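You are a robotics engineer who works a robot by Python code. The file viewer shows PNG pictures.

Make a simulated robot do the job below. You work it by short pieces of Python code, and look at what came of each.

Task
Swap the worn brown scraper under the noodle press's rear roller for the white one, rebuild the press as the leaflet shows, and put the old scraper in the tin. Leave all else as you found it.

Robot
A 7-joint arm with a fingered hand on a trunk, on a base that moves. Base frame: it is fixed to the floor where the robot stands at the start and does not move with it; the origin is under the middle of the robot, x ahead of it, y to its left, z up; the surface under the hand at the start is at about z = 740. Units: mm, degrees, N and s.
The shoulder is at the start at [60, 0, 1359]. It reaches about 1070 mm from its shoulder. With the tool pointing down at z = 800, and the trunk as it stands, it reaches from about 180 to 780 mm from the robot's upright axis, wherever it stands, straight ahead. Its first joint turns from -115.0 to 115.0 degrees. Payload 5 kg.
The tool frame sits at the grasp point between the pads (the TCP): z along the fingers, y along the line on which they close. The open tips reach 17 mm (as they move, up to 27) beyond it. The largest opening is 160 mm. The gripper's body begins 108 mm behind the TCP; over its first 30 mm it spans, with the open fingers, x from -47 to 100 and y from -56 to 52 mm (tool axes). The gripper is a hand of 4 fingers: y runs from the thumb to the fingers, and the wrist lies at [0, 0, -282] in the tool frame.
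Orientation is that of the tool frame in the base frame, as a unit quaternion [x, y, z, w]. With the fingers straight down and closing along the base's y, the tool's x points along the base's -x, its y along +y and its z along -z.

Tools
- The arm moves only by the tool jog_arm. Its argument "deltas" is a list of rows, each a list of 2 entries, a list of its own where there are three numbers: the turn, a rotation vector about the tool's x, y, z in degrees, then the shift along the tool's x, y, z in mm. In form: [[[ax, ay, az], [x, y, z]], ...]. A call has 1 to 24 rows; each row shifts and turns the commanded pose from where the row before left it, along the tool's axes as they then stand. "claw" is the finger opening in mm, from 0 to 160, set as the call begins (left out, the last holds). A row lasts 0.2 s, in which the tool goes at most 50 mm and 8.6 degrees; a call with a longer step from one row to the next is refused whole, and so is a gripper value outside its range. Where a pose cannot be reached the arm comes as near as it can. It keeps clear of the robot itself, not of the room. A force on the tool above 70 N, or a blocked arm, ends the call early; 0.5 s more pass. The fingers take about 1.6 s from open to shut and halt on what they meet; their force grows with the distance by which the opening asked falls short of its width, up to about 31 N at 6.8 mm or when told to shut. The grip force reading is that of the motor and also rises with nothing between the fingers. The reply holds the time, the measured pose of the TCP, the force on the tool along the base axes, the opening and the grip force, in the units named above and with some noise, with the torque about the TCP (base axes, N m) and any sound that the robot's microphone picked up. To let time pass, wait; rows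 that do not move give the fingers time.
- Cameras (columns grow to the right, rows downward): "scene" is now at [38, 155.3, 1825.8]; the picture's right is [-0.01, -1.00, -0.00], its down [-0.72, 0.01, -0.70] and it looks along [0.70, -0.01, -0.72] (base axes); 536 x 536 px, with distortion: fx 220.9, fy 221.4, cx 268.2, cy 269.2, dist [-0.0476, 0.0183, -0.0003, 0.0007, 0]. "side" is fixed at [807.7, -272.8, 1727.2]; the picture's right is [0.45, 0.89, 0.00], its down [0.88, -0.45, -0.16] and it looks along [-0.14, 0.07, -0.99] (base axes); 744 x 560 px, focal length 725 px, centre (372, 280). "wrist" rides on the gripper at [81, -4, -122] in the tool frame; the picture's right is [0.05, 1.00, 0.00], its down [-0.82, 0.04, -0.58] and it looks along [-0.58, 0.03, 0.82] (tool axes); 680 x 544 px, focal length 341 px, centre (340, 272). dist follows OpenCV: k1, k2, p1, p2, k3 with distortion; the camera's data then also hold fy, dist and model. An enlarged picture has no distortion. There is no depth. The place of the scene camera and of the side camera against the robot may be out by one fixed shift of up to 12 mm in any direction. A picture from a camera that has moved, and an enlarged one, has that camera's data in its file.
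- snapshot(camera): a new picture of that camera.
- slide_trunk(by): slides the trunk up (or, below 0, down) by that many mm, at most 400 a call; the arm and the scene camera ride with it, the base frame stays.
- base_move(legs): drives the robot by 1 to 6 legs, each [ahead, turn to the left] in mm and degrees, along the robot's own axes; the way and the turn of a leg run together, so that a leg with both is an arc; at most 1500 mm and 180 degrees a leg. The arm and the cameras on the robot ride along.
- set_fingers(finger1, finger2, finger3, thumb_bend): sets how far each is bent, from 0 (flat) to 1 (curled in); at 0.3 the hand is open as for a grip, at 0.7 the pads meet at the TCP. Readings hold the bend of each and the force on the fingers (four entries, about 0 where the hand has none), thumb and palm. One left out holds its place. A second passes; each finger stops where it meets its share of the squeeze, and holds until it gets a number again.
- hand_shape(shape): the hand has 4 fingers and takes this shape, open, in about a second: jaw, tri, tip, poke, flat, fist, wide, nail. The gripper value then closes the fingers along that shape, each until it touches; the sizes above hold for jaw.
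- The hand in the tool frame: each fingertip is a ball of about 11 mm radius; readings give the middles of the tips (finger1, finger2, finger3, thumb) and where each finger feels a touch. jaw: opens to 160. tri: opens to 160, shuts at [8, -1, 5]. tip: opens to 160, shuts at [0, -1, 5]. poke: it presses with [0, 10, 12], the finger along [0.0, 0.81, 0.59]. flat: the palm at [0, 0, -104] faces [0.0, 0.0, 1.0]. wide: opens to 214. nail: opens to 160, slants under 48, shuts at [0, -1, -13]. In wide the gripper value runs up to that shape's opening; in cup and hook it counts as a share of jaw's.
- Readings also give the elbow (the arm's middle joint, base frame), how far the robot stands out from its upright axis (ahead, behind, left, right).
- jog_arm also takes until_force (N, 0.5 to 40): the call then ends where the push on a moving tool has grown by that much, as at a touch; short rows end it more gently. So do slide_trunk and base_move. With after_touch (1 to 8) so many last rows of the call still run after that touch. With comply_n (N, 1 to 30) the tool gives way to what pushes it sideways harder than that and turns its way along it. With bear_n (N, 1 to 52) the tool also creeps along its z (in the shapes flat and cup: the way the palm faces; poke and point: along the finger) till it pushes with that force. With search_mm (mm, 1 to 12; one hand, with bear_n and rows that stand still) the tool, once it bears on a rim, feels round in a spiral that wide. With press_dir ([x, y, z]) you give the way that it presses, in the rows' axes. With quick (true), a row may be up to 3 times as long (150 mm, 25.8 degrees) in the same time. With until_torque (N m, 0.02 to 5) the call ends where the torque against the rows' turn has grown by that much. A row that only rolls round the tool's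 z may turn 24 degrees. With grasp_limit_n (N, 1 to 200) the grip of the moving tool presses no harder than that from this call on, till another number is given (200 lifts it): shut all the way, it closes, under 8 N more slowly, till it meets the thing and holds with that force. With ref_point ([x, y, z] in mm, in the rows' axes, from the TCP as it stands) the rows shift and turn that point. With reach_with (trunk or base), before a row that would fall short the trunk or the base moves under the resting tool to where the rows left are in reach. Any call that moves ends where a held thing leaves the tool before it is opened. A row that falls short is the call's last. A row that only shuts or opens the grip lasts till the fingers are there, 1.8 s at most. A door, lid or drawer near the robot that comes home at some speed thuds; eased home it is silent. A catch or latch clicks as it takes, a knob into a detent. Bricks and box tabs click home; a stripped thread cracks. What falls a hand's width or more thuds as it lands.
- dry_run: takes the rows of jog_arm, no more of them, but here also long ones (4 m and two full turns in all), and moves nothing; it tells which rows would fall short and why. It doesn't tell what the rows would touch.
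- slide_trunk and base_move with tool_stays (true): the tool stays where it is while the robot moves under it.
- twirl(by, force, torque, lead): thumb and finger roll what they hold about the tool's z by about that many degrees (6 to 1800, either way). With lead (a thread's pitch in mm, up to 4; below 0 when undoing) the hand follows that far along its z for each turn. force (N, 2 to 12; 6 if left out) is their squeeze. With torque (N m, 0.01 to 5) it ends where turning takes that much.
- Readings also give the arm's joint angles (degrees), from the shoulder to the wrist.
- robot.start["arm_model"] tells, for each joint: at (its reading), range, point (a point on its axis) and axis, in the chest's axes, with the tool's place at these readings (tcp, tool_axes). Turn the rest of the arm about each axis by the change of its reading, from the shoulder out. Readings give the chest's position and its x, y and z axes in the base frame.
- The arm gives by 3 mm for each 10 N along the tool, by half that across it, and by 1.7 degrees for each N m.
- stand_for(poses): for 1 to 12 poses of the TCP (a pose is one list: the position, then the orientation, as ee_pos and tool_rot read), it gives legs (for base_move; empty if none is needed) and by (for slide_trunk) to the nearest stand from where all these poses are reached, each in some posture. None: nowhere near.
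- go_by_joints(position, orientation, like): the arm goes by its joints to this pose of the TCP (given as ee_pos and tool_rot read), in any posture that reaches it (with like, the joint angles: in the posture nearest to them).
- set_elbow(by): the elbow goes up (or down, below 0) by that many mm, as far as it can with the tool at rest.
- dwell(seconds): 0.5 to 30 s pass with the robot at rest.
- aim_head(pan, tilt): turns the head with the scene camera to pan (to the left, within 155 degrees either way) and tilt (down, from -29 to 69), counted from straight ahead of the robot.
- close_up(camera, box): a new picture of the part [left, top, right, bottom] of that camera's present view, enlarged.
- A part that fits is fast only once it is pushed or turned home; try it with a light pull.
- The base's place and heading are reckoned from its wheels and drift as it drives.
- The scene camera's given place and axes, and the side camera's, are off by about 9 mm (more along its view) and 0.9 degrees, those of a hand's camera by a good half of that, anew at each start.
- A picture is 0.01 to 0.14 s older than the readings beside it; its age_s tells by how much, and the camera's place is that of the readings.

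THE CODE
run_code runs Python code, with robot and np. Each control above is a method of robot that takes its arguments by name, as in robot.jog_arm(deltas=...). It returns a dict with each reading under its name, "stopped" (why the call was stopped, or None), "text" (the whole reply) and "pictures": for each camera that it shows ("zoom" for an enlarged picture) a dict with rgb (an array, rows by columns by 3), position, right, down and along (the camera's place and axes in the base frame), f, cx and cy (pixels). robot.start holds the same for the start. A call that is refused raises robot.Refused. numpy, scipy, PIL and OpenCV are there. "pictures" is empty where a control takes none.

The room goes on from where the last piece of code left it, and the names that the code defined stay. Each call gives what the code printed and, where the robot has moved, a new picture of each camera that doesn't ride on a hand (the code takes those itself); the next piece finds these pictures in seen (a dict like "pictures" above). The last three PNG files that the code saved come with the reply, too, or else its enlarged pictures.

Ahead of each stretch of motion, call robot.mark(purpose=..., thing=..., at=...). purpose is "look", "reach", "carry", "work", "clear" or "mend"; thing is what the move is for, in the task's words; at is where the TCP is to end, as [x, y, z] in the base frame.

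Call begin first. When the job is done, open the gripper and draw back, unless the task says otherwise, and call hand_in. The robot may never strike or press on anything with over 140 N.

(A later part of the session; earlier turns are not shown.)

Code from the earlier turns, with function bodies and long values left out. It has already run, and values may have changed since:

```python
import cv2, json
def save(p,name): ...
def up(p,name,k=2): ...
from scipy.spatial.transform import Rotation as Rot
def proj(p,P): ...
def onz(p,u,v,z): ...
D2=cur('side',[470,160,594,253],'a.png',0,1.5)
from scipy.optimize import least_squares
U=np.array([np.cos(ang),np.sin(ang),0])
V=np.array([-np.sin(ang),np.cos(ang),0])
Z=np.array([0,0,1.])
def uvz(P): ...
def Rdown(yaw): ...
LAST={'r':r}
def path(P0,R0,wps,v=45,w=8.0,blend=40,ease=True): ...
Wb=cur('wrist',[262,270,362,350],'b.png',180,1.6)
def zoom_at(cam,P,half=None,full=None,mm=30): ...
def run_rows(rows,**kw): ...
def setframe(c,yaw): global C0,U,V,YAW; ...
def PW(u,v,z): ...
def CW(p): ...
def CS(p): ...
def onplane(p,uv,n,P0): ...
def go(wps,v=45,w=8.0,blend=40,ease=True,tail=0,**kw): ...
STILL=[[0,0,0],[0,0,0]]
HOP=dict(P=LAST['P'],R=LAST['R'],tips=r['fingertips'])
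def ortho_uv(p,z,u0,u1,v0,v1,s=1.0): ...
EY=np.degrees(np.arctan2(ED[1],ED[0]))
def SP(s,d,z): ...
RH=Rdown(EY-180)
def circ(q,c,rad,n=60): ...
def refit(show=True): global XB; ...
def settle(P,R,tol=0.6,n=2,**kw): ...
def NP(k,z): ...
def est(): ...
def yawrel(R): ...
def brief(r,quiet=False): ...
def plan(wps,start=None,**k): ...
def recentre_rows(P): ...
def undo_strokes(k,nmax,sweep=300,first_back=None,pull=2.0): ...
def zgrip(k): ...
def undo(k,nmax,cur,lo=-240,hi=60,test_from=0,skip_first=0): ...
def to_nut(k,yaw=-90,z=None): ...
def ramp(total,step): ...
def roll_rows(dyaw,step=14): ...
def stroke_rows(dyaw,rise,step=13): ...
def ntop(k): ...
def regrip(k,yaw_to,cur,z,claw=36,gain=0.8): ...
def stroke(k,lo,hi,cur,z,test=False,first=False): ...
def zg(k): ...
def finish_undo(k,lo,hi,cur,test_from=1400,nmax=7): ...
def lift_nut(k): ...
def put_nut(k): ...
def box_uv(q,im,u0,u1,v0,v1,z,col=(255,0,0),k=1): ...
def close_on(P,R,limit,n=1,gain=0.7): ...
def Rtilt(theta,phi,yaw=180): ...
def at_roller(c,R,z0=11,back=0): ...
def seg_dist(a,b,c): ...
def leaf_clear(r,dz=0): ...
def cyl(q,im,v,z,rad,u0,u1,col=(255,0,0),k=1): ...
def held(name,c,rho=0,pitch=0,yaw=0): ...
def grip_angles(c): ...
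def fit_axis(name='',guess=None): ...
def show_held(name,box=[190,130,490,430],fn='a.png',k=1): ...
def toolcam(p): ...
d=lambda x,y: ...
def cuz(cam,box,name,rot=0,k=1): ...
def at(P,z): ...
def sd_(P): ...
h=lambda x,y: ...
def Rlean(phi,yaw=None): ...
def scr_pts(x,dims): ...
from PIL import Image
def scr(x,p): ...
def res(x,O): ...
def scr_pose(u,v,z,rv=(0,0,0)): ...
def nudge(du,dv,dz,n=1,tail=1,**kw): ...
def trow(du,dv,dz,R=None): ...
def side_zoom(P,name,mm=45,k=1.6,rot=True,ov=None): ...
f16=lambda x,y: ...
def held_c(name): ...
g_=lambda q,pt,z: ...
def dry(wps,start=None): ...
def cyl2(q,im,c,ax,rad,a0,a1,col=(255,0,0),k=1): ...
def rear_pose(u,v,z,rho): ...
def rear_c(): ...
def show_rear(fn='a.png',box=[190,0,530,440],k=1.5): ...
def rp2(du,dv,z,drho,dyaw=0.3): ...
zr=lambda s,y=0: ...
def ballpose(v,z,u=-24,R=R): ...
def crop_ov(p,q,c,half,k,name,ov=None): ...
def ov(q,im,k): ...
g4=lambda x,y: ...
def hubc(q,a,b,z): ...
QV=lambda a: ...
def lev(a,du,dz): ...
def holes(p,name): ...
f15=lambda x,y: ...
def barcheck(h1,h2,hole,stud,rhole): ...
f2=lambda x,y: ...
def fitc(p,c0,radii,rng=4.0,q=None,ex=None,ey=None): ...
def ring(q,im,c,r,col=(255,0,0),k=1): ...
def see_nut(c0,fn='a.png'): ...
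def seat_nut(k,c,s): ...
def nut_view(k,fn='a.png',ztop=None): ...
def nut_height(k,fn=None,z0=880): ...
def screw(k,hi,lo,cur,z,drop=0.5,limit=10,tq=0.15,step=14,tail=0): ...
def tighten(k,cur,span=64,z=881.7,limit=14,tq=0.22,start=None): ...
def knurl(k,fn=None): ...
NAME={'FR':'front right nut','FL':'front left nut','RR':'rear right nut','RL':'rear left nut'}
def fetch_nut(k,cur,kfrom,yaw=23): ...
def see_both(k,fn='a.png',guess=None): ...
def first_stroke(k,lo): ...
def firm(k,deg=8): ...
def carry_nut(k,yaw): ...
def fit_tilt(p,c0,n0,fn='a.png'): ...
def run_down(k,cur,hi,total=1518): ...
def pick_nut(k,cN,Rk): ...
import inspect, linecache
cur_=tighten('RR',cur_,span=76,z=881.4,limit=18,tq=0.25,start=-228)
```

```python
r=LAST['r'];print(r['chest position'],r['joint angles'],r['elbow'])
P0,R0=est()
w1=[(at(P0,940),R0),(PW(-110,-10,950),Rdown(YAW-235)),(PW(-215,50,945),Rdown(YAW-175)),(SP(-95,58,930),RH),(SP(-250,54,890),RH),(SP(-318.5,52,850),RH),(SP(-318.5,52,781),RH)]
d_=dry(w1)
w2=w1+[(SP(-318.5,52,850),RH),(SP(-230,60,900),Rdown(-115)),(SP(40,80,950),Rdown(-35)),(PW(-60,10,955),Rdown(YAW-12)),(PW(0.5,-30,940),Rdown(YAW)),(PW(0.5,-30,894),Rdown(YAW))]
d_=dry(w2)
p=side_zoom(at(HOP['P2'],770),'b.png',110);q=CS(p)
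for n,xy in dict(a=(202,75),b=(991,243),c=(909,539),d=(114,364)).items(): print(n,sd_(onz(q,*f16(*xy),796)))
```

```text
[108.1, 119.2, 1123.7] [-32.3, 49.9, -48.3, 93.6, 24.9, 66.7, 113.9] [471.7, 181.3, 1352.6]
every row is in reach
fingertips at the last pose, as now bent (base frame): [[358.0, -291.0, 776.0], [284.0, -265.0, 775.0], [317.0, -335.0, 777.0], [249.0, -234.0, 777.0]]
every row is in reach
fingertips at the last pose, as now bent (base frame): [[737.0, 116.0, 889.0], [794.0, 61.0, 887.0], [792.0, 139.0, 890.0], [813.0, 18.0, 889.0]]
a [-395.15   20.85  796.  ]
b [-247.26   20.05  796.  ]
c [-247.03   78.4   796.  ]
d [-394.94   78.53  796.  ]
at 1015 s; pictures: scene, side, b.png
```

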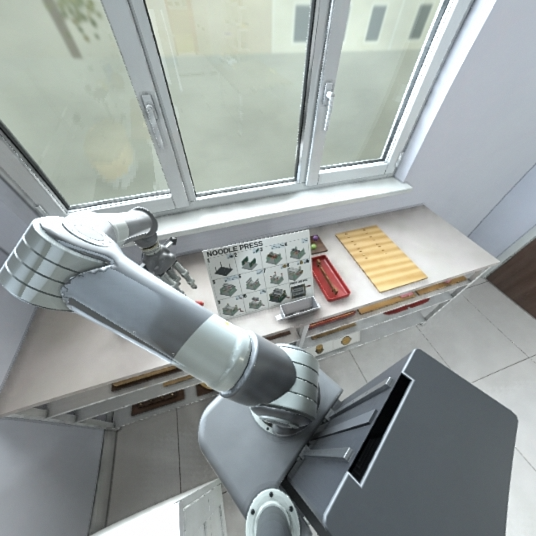

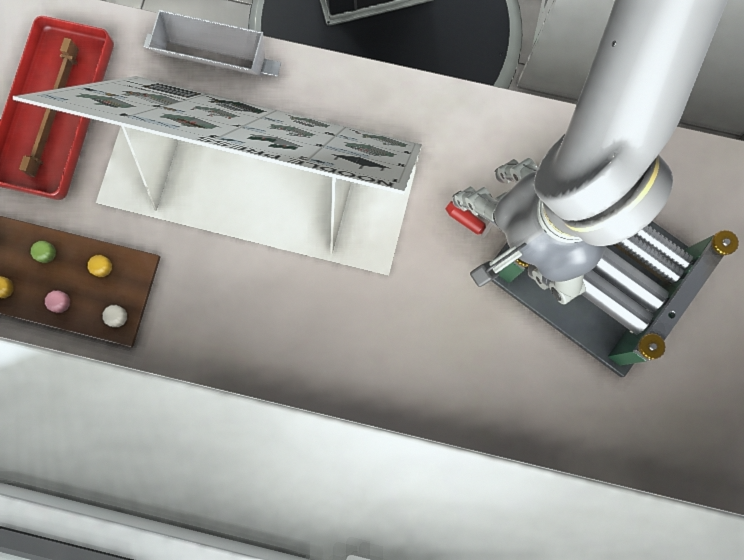

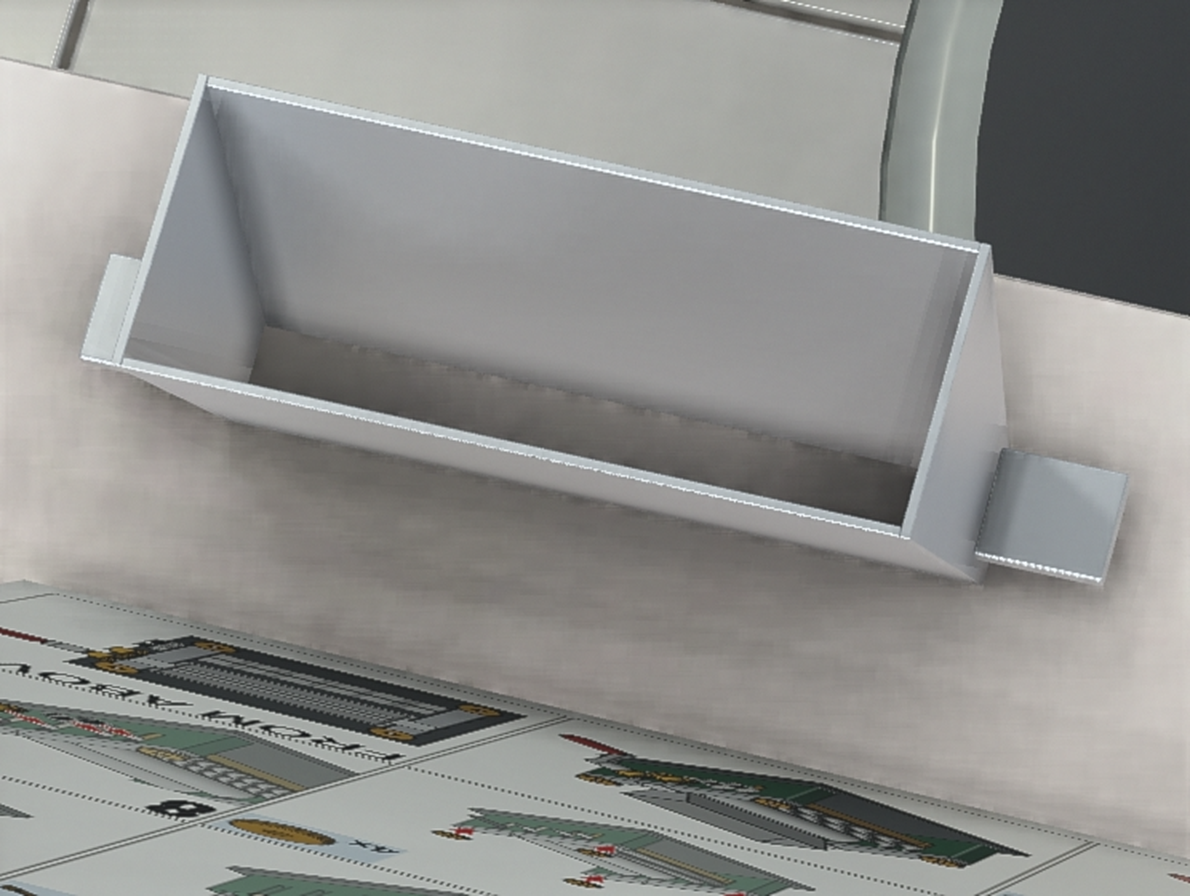

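```python
P0,R0=est()
robot.mark(purpose='clear',thing=NAME['RR'],at=at(P0,940).tolist())
r=brief(run_rows([STILL]*2+plan([(at(P0,905),R0),(at(P0+12*V,940),Rdown(YAW-272))],v=25,blend=15),claw=40))
print('leaf',leaf_clear(r))
robot.mark(purpose='reach',thing='hopper',at=SP(-319,51,781).tolist())
r=brief(robot.hand_shape(shape='jaw'))
w1=[(PW(-110,-5,948),Rdown(YAW-228)),(PW(-215,50,945),Rdown(YAW-175)),(SP(-95,56,930),RH),(SP(-250,52,885),RH),(SP(-319.5,51,838),RH)]
r=go(w1,w=8.4,claw=80,until_force=None) if False else go(w1,w=8.4,claw=80)
print(sd_(LAST['P']),r['joint angles'],r['fingertips'],leaf_clear(r))
Wh=robot.snapshot(camera='wrist')['pictures']['wrist'];save(Wh,'a.png')
```

```text
t 1017.4 uvz [-89.7 -65.2 939.2] yaw 87.5 zdir [0.2 0. ] F [-0.1  0.4 -0.5] M [0.01 0.   0.01] gap 38.9 grip 0.0 ff [0.0, 0.0, 0.0, 0.0, 0.0] q7 100.4 
leaf 263.1813991348387
t 1018.2 uvz [-89.6 -65.  939.5] yaw 87.4 zdir [0.2 0.1] F [ 0.1 -0.4 -0.2] M [ 0.03  0.02 -0.02] gap 159.8 grip 0.1 ff [0.0, 0.1, 0.1, 0.1, 0.1] q7 100.5 
t 1023.3 uvz [-607.5  -80.8  840. ] yaw -155.7 zdir [-0.2  0.1] F [-1.1  0.1  0.4] M [ 0.01 -0.04  0.  ] gap 79.4 grip 0.0 ff [0.1, 0.0, 0.1, 0.0, 0.1] q7 -68.8 
[-319.77   53.06  839.97] [31.4, 26.2, -32.3, 133.9, 22.8, 31.2, -68.8] [[30.4, 50.1, 6.0], [-0.3, 50.0, 7.4], [-30.3, 50.1, 6.4], [-0.3, -51.6, 3.7]] 232.74610871491913
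at 1023 s; pictures: scene, side, a.png
```

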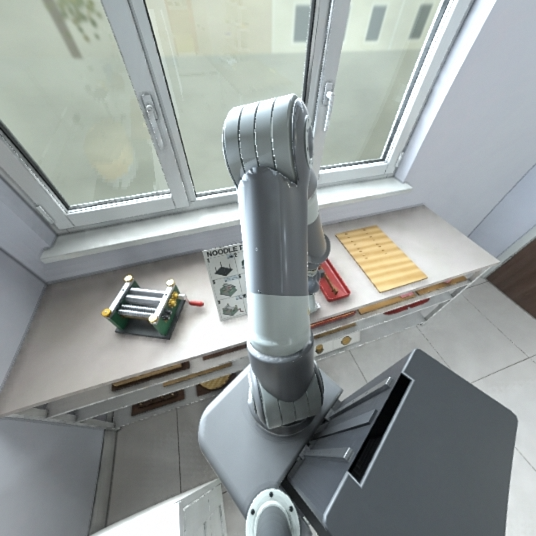

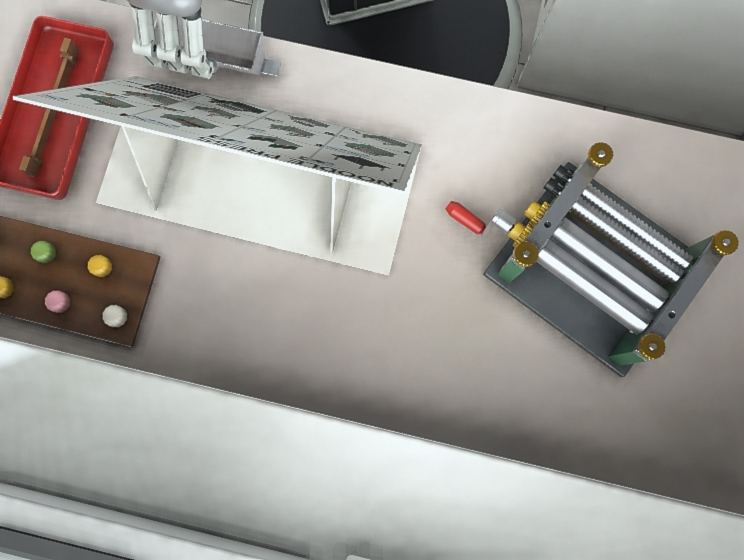

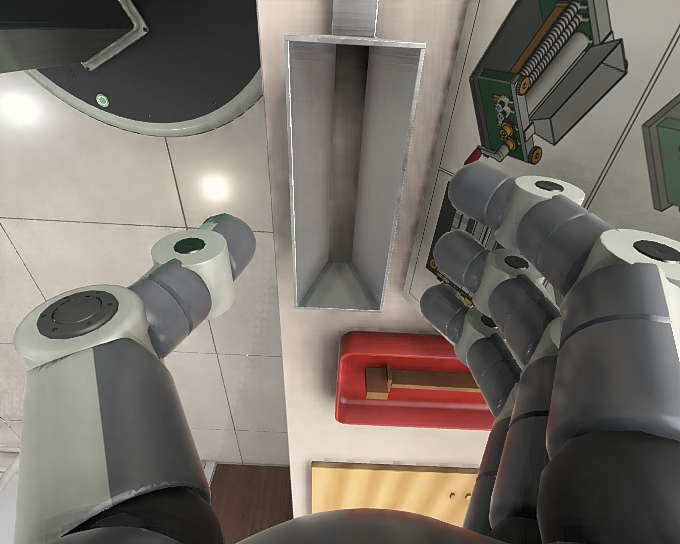

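```python
def rimfit(q,px,c0,yaw0,dims=None,tilt=False):
    def pts(x):
        Rm=Rot.from_rotvec(np.radians([x[6],x[7],0]) if tilt else [0,0,0]).as_matrix()@Rdown(yaw0+x[3]);a,b=dims or x[4:6]
        return [c0+x[:3]+Rm@np.array([sx*a,sy*b,0]) for sx,sy in((1,-1),(1,1),(-1,1),(-1,-1))]
    def res_(x):
        return np.r_[np.concatenate([proj(q,P)-np.array(u) for P,u in zip(pts(x),px)]),(x[4]-74)*10,(x[5]-29)*0.01,x[6:8]*0.01]
    so=least_squares(res_,[0,0,0,0,74,29,0,0]);x=so.x;print('  fit',np.round(x,1),'res',np.round(so.fun[:8],1));return c0+x[:3],yaw0+x[3],x
px0=[(256.5,48),(467,59),(393,390),(281.5,386.5)]
c0_,y0_,x0_=rimfit(CW(HOP['pic']),px0,PW(0,-30,909),YAW,tilt=True)
print('seated rim',uvz(c0_),y0_-YAW,'in tool',HOP['R'].T@(c0_-HOP['P']))
px1=[(285.5,35.5),(426,43),(384,310),(295,308)]
c1_,y1_,x1_=rimfit(CW(Wh),px1,SP(-319,51,796),EY-180,tilt=True)
print('standing rim',sd_(c1_),y1_-(EY-180))
ps_=side_zoom(PW(-20,0,850),'b.png',190)
up(zoom_at('scene',PW(-20,0,820),half=55),'c.png',2)
```

```text
fit [ 2.   0.7 -2.6  0.1 74.  29.2  0.1 -1. ] res [-0.2 -0.7 -0.2  0.7  0.3 -0.   0.4  0. ]
seated rim [  2.05 -30.21 906.35] 0.1419192091319239 in tool [ -0.14  -0.2  -12.5 ]
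  fit [ 1.3 -0.4 -4.1  0.3 74.  29.5  0.1  2.3] res [-0.1 -0.2 -0.1  0.2  0.1  0.   0.1 -0. ]
standing rim [-318.44   52.21  791.86] 0.26467983134813267
at 1023 s; pictures: b.png, c.png
```

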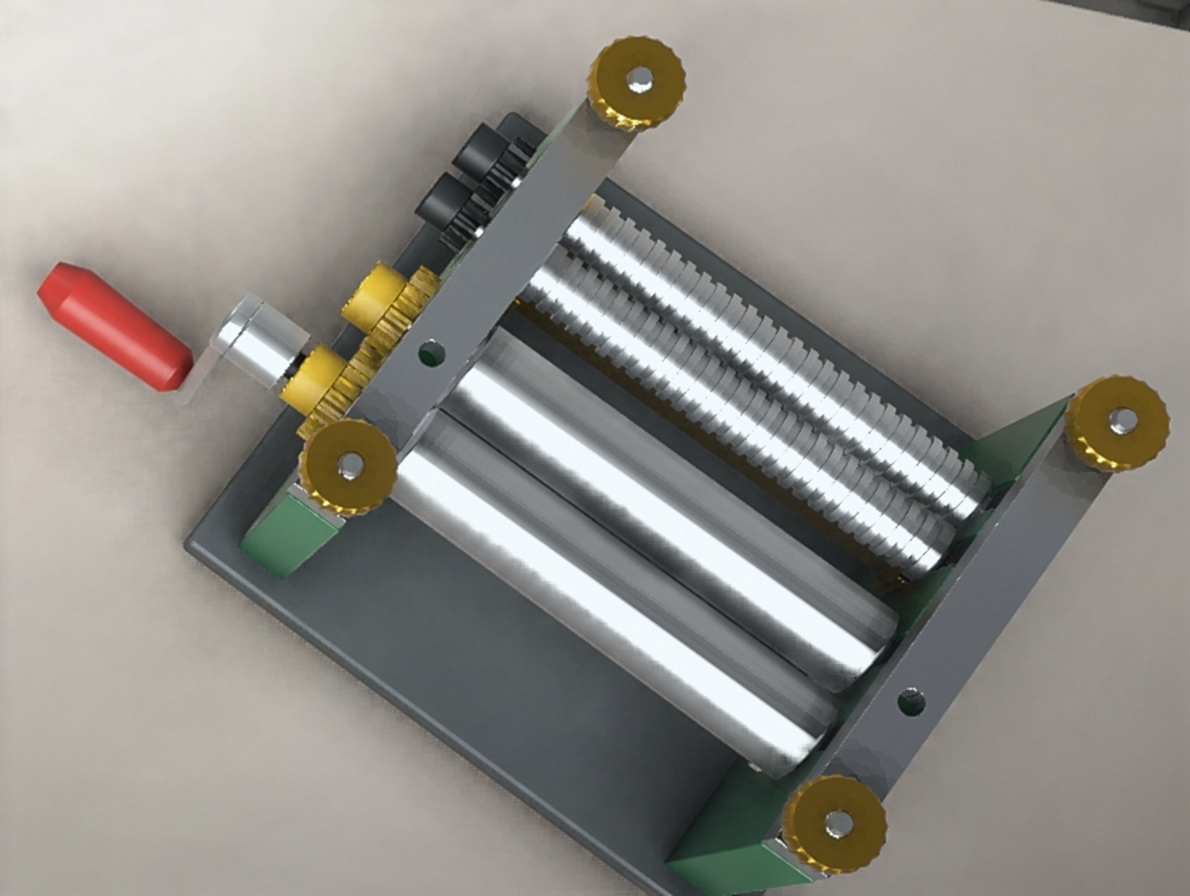

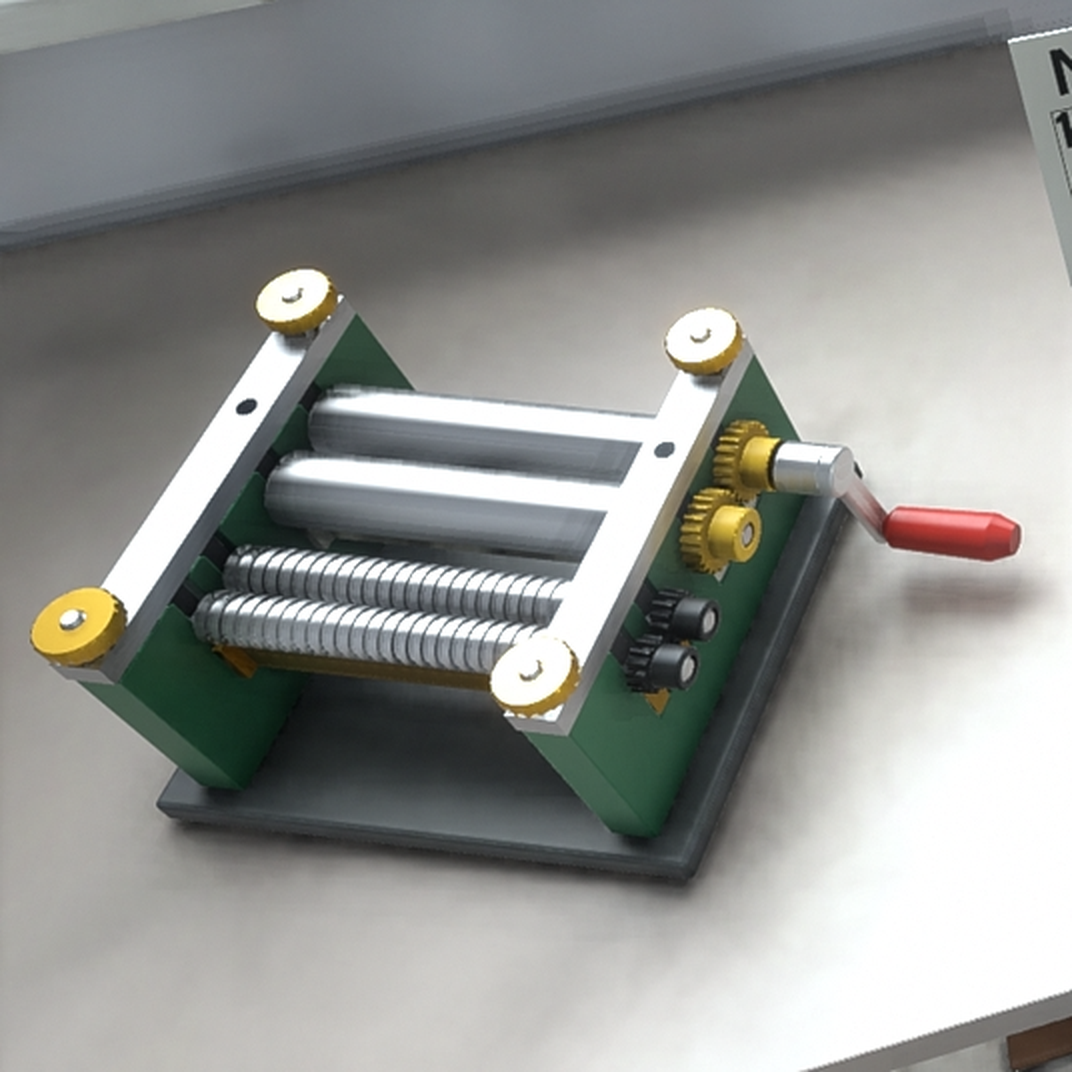

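```python
def orth(p,z,u0,u1,v0,v1,s): return ortho_uv(p,z,u0,u1,v0,v1,s)
now=CS(zoom_at('side',PW(-140,-35,829.5),mm=75))
ims=[]
for p in (CS(D2),now):
    im=orth(p,829.5,-190,-85,-85,45,0.2).copy()
    for u in range(-180,-85,10): cv2.line(im,(int((-85-u)/0.2),0),(int((-85-u)/0.2),25),(255,0,0),1);cv2.putText(im,str(u),(int((-85-u)/0.2)-15,40),0,0.4,(255,0,0))
    ims.append(im)
Image.fromarray(np.hstack(ims)).save('a.png')
Image.fromarray(Wb['rgb'][::-1,::-1]).resize((1088,870),Image.LANCZOS).save('b.png')
```

```text
at 1023 s; pictures: a.png, b.png
```

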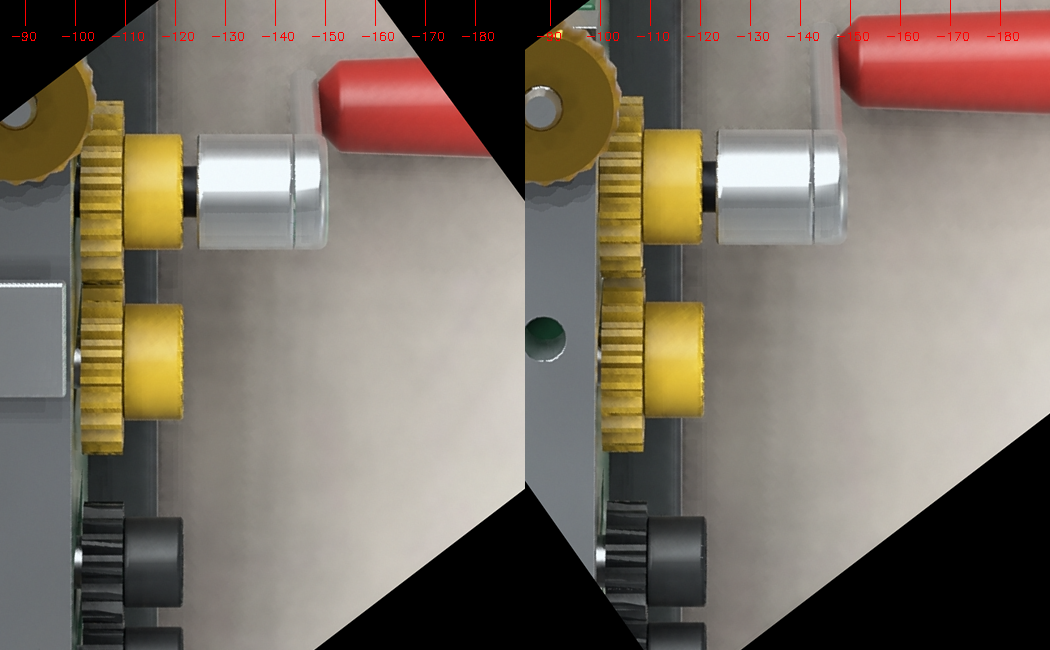

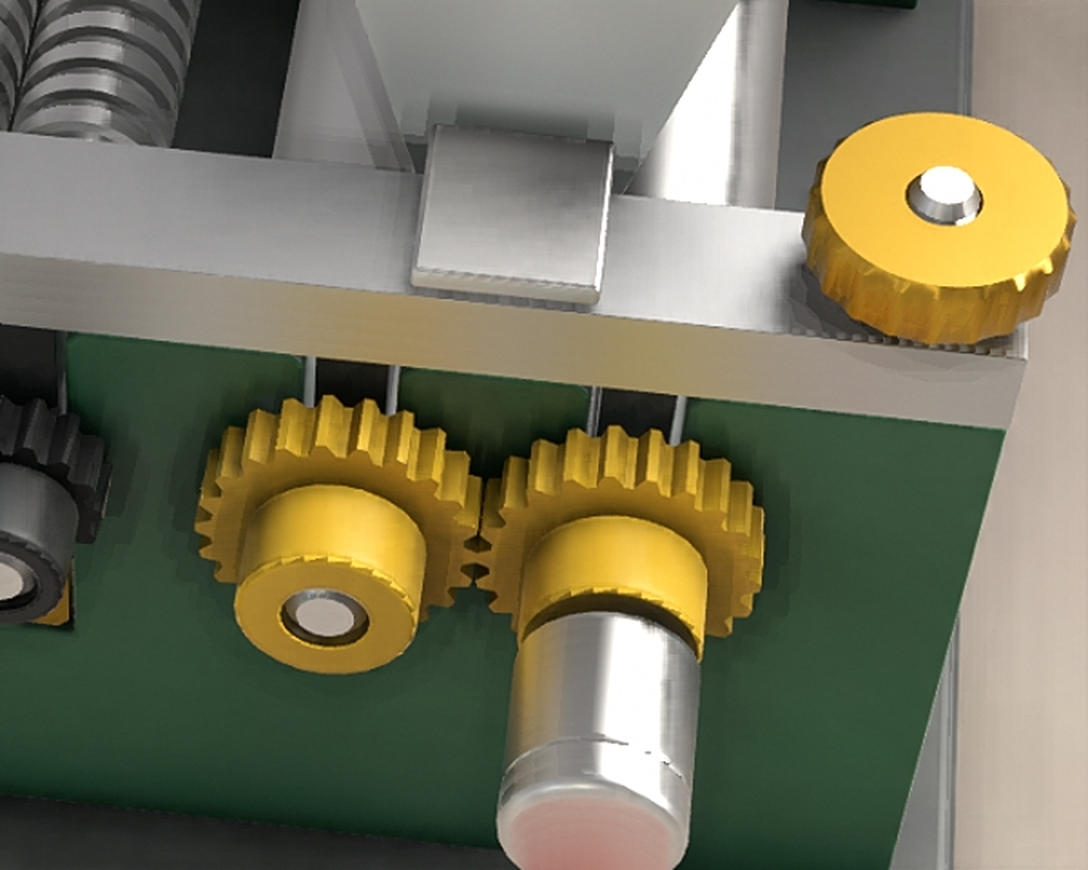

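```python
T=SP(-318.4,52.2,780.3);RHg=Rdown(EY-180+0.2)
robot.mark(purpose='reach',thing='hopper',at=T.tolist())
r=go([(T,RHg)],v=20)
print(sd_(LAST['P']))
r=close_on(T,RHg,14,n=3)
print(r['fingertips'])
P0,R0=est()
robot.mark(purpose='carry',thing='hopper',at=PW(0.6,-29.4,894).tolist())
r=go([(at(P0,815),R0)],v=12)
Wh2=robot.snapshot(camera='wrist')['pictures']['wrist'];save(Wh2,'a.png')
```

```text
t 1024.5 uvz [-608.  -77.  780.] yaw -155.7 zdir [-0.4  0.2] F [ 0.6 -0.1 -0.6] M [-0.04  0.02  0.02] gap 79.4 grip 0.2 ff [0.1, 0.0, 0.1, 0.0, 0.0] q7 -74.2 
[-318.65   49.43  779.96]
t 1025.8 uvz [-605.7  -79.   779.7] yaw -155.8 zdir [0.2 0.2] F [ 0.2 -0.   0.2] M [ 0.01 -0.04  0.  ] gap 48.6 grip 0.1 ff [0.1, 0.1, 0.0, 0.1, 0.0] q7 -74.6 
   touch []
[[30.1, 34.7, 5.8], [0.3, 35.0, 7.0], [-30.1, 35.6, 5.6], [0.7, -38.3, 5.1]]
t 1027.1 uvz [-604.6  -78.7  816.5] yaw -155.8 zdir [0.2 0.1] F [ 0.5 -0.1 -0.4] M [-0.04 -0.01  0.03] gap 40.0 grip 13.7 ff [4.3, 5.1, 4.3, 0.0, 13.4] q7 -70.9
at 1027 s; pictures: scene, side, a.png
```

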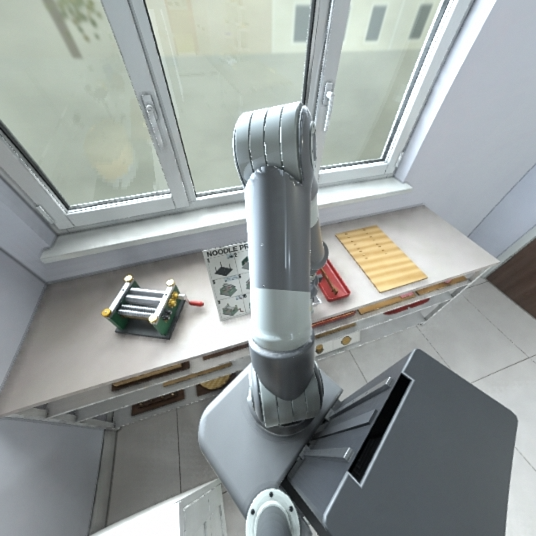

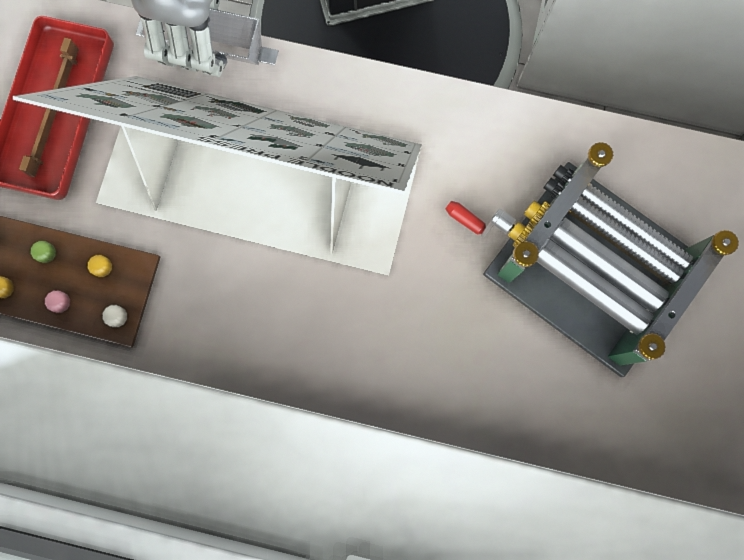

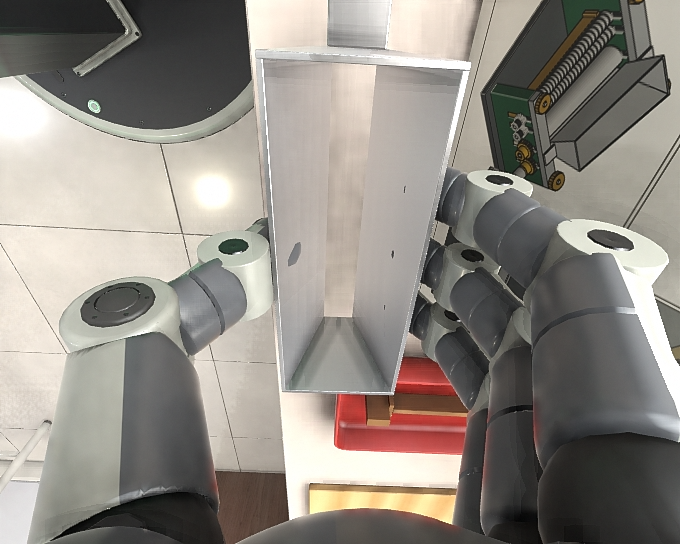

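```python
wps=[(SP(-316,52,850),RH),(SP(-230,60,900),Rdown(-115)),(SP(40,80,950),Rdown(-35)),(PW(-60,10,955),Rdown(YAW-12)),(PW(0.6,-29.4,940),Rdown(YAW)),(PW(0.6,-29.4,920),Rdown(YAW))]
robot.mark(purpose='carry',thing='hopper',at=PW(0.6,-29.4,894).tolist())
r=go(wps,w=8.4,tail=2)
print(r['joint angles'])
Wh3=robot.snapshot(camera='wrist')['pictures']['wrist'];save(Wh3,'a.png')
up(zoom_at('scene',PW(0,-30,880),half=45),'b.png',2)
```

```text
t 1032.1 uvz [ -3.8 -27.5 921.8] yaw 0.1 zdir [ 0.1 -0.3] F [ 0.5  0.1 -1.7] M [-0.   -0.03 -0.01] gap 40.0 grip 13.5 ff [4.3, 4.9, 4.1, 0.0, 13.0] q7 -137.4 
[-6.9, 41.1, 0.9, 82.9, -18.8, 65.3, -137.4]
at 1032 s; pictures: scene, side, a.png, b.png
```

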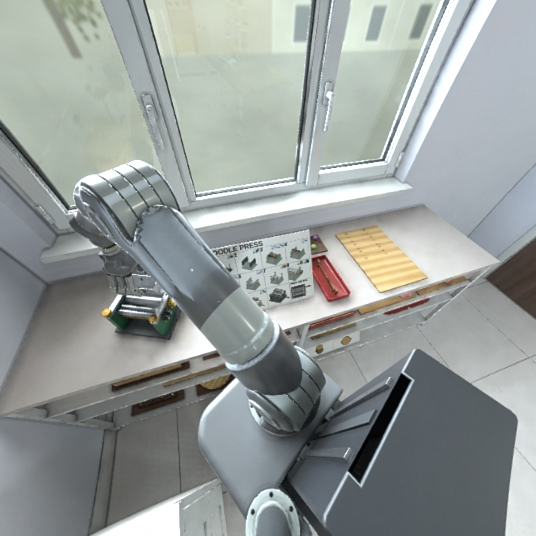

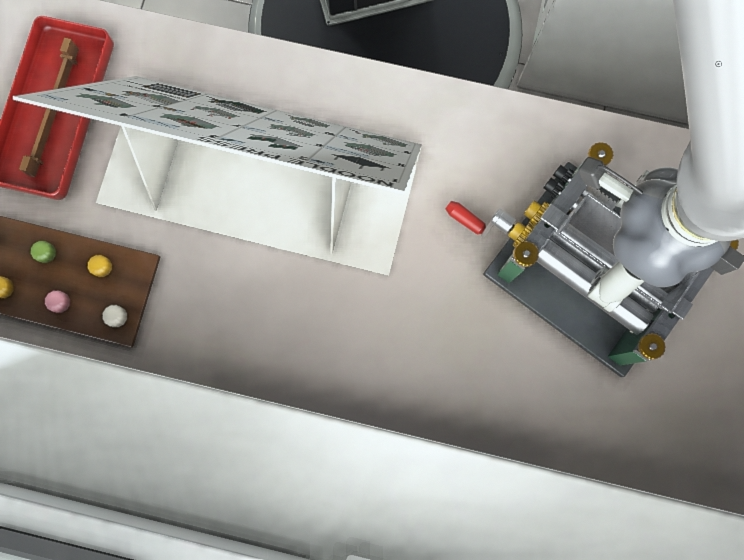

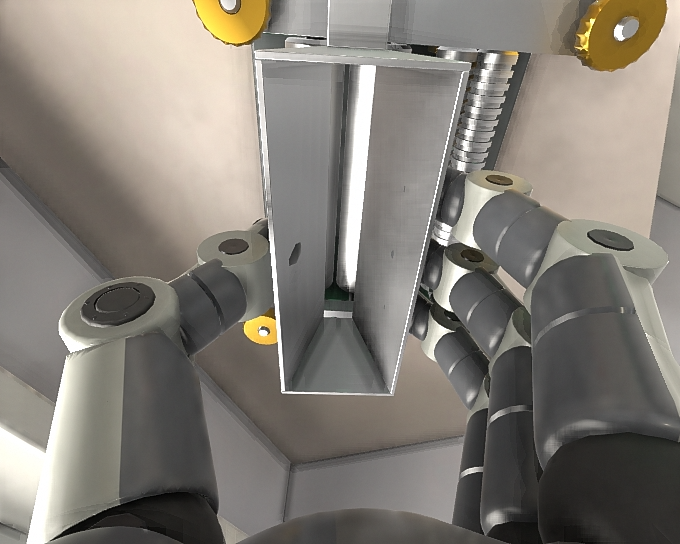

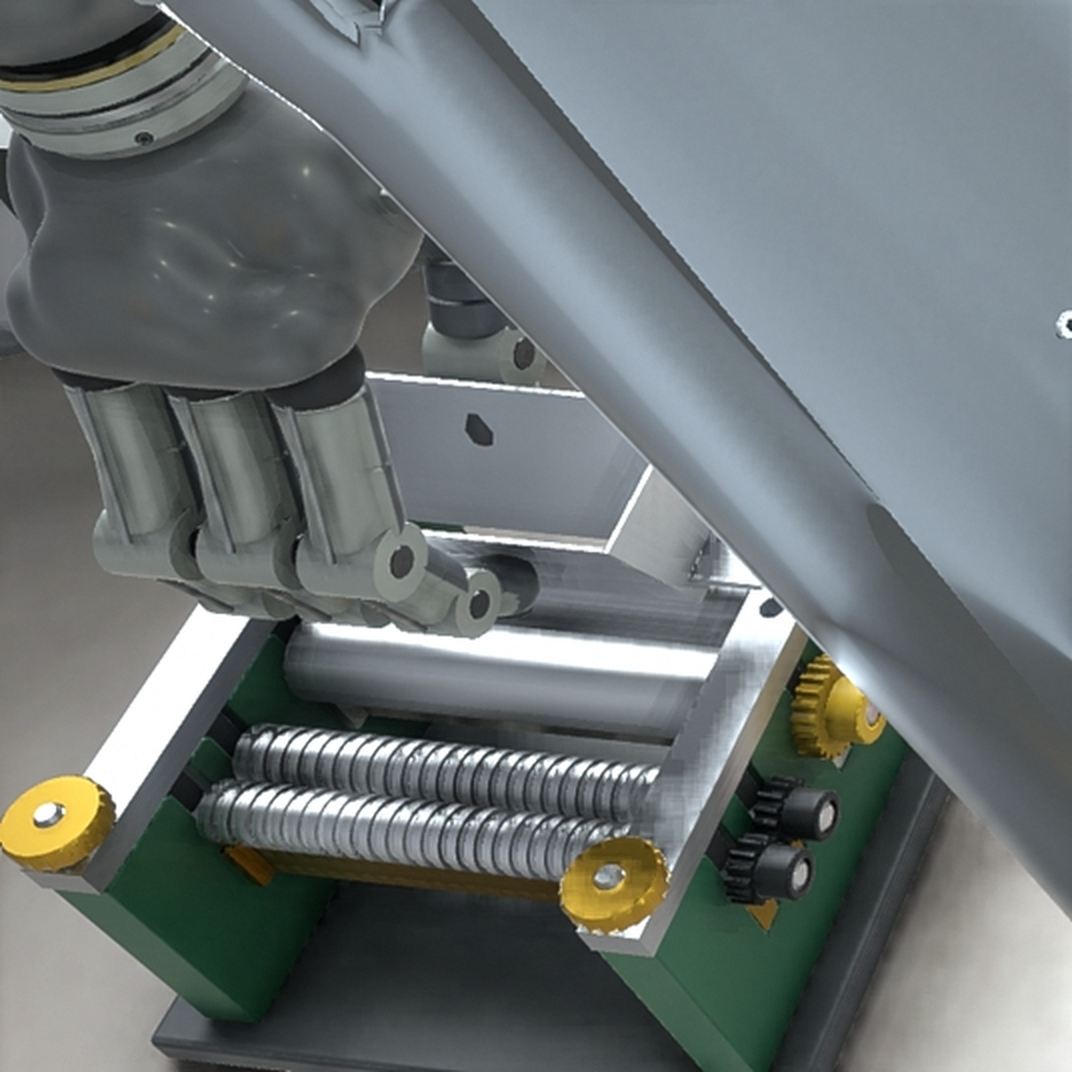

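```python
def studs_seen(names=('RL','FL','RR')):
    full=robot.snapshot(camera='wrist')['pictures']['wrist'];out={};ims=[]
    for k in names:
        c=proj(CW(full),NP(k,879.5))
        if not(-5<c[1]<540 and 0<c[0]<680): continue
        p=zoom_at('wrist',NP(k,878),half=57,full=full);q=CW(p)
        s,sc=fitc(p,NP(k,877.15),[4.4,13.8],4);im=p['rgb'].copy();ring(q,im,s,4.4);ring(q,im,s,13.8);ring(q,im,at(s,879.5),2.95,(0,0,255))
        ims.append(cv2.resize(im,None,fx=.6,fy=.6,interpolation=cv2.INTER_AREA));out[k]=s;print(k,np.round(uvz(s),2),round(sc,1))
    Image.fromarray(np.hstack(ims)).save('a.png');return out,full
S_,full=studs_seen()
both=np.hstack([HOP['pic']['rgb'],full['rgb']])
crop=lambda im,x0,y0,x1,y1: cv2.resize(im[y0:y1,x0:x1],None,fx=4,fy=4,interpolation=cv2.INTER_CUBIC)
Image.fromarray(np.vstack([crop(HOP['pic']['rgb'],240,0,490,90),crop(full['rgb'],240,0,490,90)])).save('b.png')
Image.fromarray(np.hstack([crop(HOP['pic']['rgb'],235,290,405,400),crop(full['rgb'],235,290,405,400)])).save('c.png')
P,R=est();print(uvz(P),yawrel(R))
```

```text
RL [ 90.77 -79.54 877.15] 18.8
FL [ 93.77  76.49 877.15] 6.1
RR [-89.96 -78.91 877.15] 15.8
[ -3.76 -27.48 921.8 ] 0.1152320911512561
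at 1032 s; pictures: a.png, b.png, c.png
```

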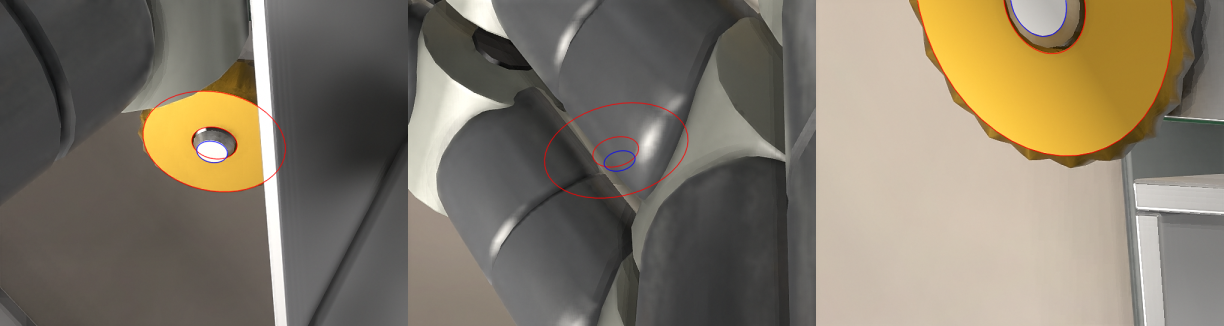

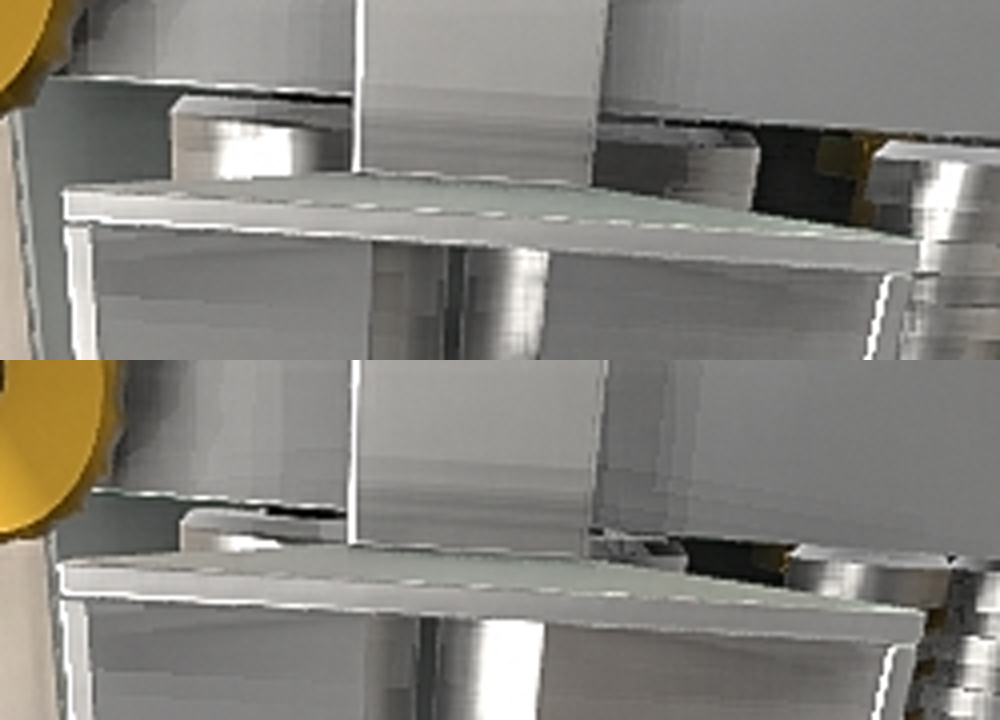

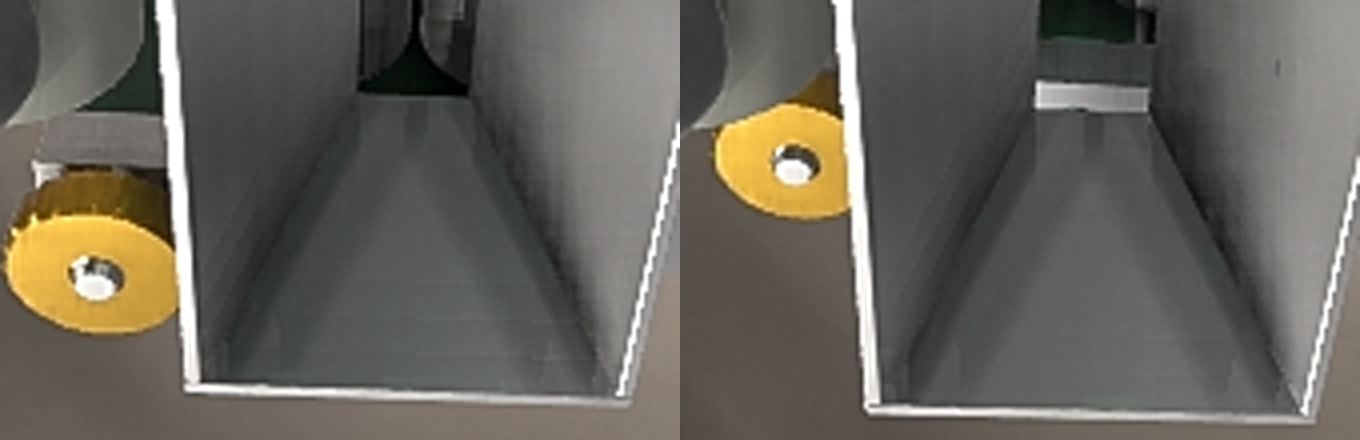

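```python
S_,full=studs_seen(('RL','FR','RR'))
q0=CW(HOP['pic']);q1=CW(full)
f0=[(255.9,47.4),(467.6,60),(328.4,43.4),(388.1,46.9),(281.6,387.9),(393.1,391.1),(324.6,313.4),(352.6,314.4)]
f1=[(254.6,51.1),(471.1,62.9),(327.1,46.4),(387.1,49.4),(281.6,393.4),(393.4,395.6),(324.1,317.4),(352.1,318.4)]
M_=[onz(q0,*f0[0],906.35),onz(q0,*f0[1],906.35),onz(q0,*f0[2],866.5),onz(q0,*f0[3],866.5),onplane(q0,f0[4],U,PW(76,0,0)),onplane(q0,f0[5],U,PW(76,0,0)),onplane(q0,f0[6],U,PW(73.5,0,0)),onplane(q0,f0[7],U,PW(73.5,0,0))]
print(np.round([uvz(m) for m in M_],1))
# where the press lay in the seated picture
p0=dict(HOP['pic']);sRL=onz(q0,235+96.5/4,290+285.5/4,879.5);print('seated pic stud RL',uvz(sRL))
for k in('RR','FR','RL'):
    s,sc=fitc(p0,NP(k,877.15),[13.8],4);print('seated pic',k,np.round(uvz(s),2),round(sc,1))
cH=PW(0,-30,858)
def hp(x): return [cH+x[:3]+Rot.from_rotvec(np.radians(x[3]*U+x[4]*V+x[5]*Z)).apply(m-cH) for m in M_]
so=least_squares(lambda x:np.concatenate([(proj(q1,m)-np.array(u))*w_ for m,u,w_ in zip(hp(x),f1,[1,.3,1,1,1,1,1,1])]),np.r_[0,0,27,0,0,0])
x=so.x;print('shift from seated uvz',np.round([x[:3]@U,x[:3]@V,x[2]],2),'rot',np.round(x[3:],2),'res',np.round(so.fun,1))
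```

```text
RL [ 90.77 -79.54 877.15] 19.1
FR [-89.52  78.1  877.15] 14.7
RR [-89.96 -78.91 877.15] 16.0
[[-71.9 -59.5 906.4]
 [-72.   -1.4 906.4]
 [-72.4 -41.2 866.5]
 [-72.5 -19.2 866.5]
 [ 76.  -59.2 908.6]
 [ 76.   -1.  908. ]
 [ 73.5 -39.4 853.3]
 [ 73.5 -21.2 853.1]]
seated pic stud RL [ 91.39 -77.94 879.5 ]
seated pic RR [-88.33 -78.42 877.15] 4.8
seated pic FR [-86.96  74.6  877.15] 3.0
seated pic RL [ 91.52 -79.23 877.15] 5.7
shift from seated uvz [-5.63  1.38 30.76] rot [-0.98 -0.34  0.17] res [-0.1 -0.1 -0.6  0.1  0.  -0.1  0.3  0.3 -0.2  0.2  0.5  0.1 -0.2 -0.2
 -0.  -0.4]
at 1032 s; pictures: a.png
```

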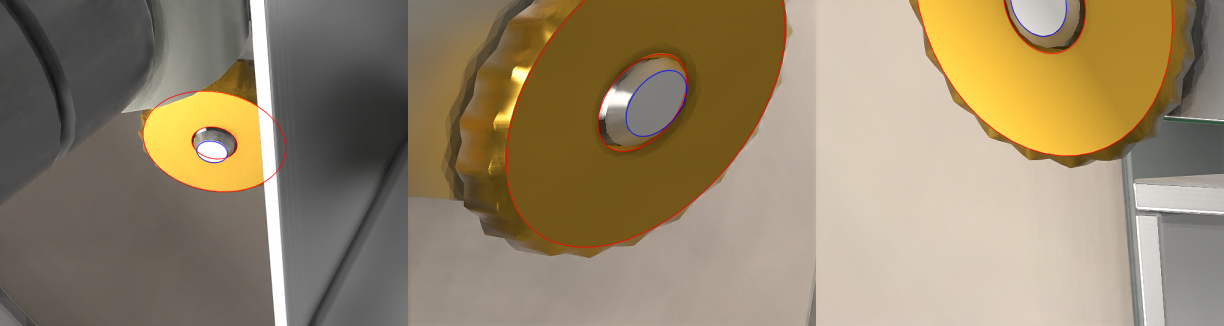

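```python
P0,R0=est()
R1=Rot.from_rotvec(np.radians(-0.3*Z+0.6*U+0.2*V)).as_matrix()@R0
pc=P0-33*Z   # peg level
T=pc+4.9*U-1.4*V-17.5*Z+R1@R0.T@(P0-pc)
r=go([(T,R1)],v=8,tail=2)
def hop_err():
    S_,full=studs_seen(('RL','FR','RR'));q1=CW(full)
    so=least_squares(lambda x:np.concatenate([(proj(q1,m)-np.array(u))*w_ for m,u,w_ in zip(hp(x),f1,[1,.3,1,1,1,1,1,1])]),np.r_[0,0,15,0,0,0]);x=so.x
    a,b,c_=uvz(S_['RR']),uvz(S_['FR']),uvz(S_['RL'])
    near=a+(b-a)*48/156+[.6,.6,0];far=c_+(b-a)*48/156+[.6,.6,0]
    cen=np.array([1.55+x[:3]@U,-30.25+x[:3]@V]);t=np.radians(x[5])*90
    print('pegs',np.round([cen[0]-90,cen[1]-t,cen[0]+90,cen[1]+t],1),'holes',np.round(np.r_[near[:2],far[:2]],1),'above seat',round(x[2],1),'rot',np.round(x[3:],2));return full
full=hop_err();save(full,'b.png')
side_zoom(PW(-88,-30,868),'c.png',35)
```

```text
t 1033.3 uvz [  2.5 -26.9 904.5] yaw 0.1 zdir [0.1 0.2] F [ 0.   0.1 -1.1] M [ 0.02 -0.01  0.02] gap 40.0 grip 14.3 ff [4.2, 5.0, 4.2, 0.0, 13.0] q7 -137.1 
RL [ 91.46 -78.16 877.15] 19.6
FR [-89.59  80.35 877.15] 9.2
Traceback (most recent call last):
  File "code194", line 13, in <module>
    full=hop_err();save(full,'b.png')
  File "code194", line 9, in hop_err
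    a,b,c_=uvz(S_['RR']),uvz(S_['FR']),uvz(S_['RL'])
               ~~^^^^^^
KeyError: 'RR'
at 1033 s; pictures: scene, side, a.png
```

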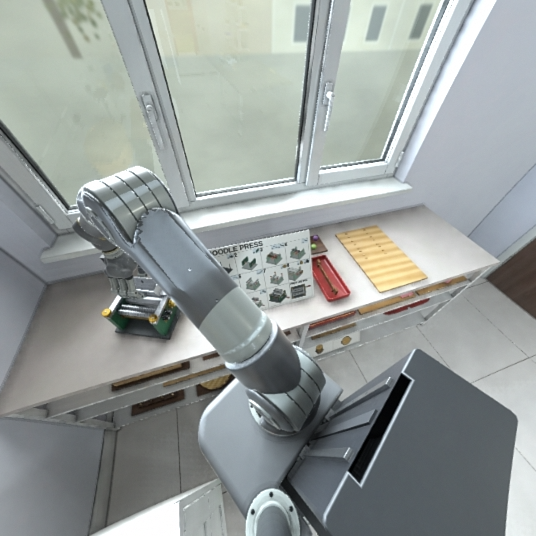

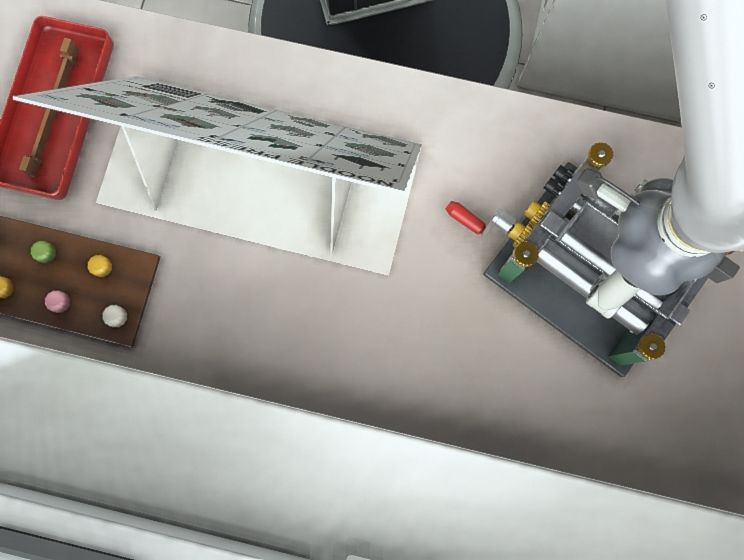

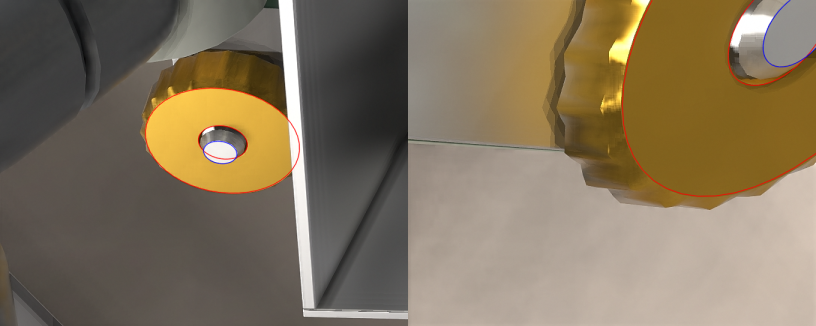

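```python
def hop_err():
    full=robot.snapshot(camera='wrist')['pictures']['wrist'];q1=CW(full);S_={};ims=[]
    for k in('RL','FR','RR'):
        p=zoom_at('wrist',NP(k,878),half=62,full=full);q=CW(p)
        s,sc=fitc(p,NP(k,877.15),[4.4,13.8],4);im=p['rgb'].copy();ring(q,im,s,4.4);ring(q,im,s,13.8)
        ims.append(cv2.resize(im,None,fx=.6,fy=.6,interpolation=cv2.INTER_AREA));S_[k]=s;print(k,np.round(uvz(s),2),round(sc,1))
    Image.fromarray(np.hstack(ims)).save('a.png')
    so=least_squares(lambda x:np.concatenate([(proj(q1,m)-np.array(u))*w_ for m,u,w_ in zip(hp(x),f1,[1,.3,1,1,1,1,1,1])]),np.r_[0,0,15,0,0,0]);x=so.x
    a,b,c_=uvz(S_['RR']),uvz(S_['FR']),uvz(S_['RL'])
    near=a+(b-a)*48/156+[.6,.6,0];far=c_+(b-a)*48/156+[.6,.6,0]
    cen=np.array([1.55+x[:3]@U,-30.25+x[:3]@V]);t=np.radians(x[5])*90
    print('pegs',np.round([cen[0]-90,cen[1]-t,cen[0]+90,cen[1]+t],1),'holes',np.round(np.r_[near[:2],far[:2]],1),'above seat',round(x[2],1),'rot',np.round(x[3:],2));return full
full=hop_err()
side_zoom(PW(-88,-30,868),'b.png',35)
side_zoom(PW(88,-30,868),'c.png',35)
```

```text
RL [ 91.46 -78.16 877.15] 19.7
FR [-89.59  80.29 877.15] 9.2
RR [-89.77 -77.85 877.15] 7.7
pegs [-88.1 -28.5  91.9 -27.9] holes [-89.1 -28.6  92.1 -28.9] above seat 14.0 rot [-0.37 -0.24  0.16]
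at 1033 s; pictures: a.png, b.png, c.png
```

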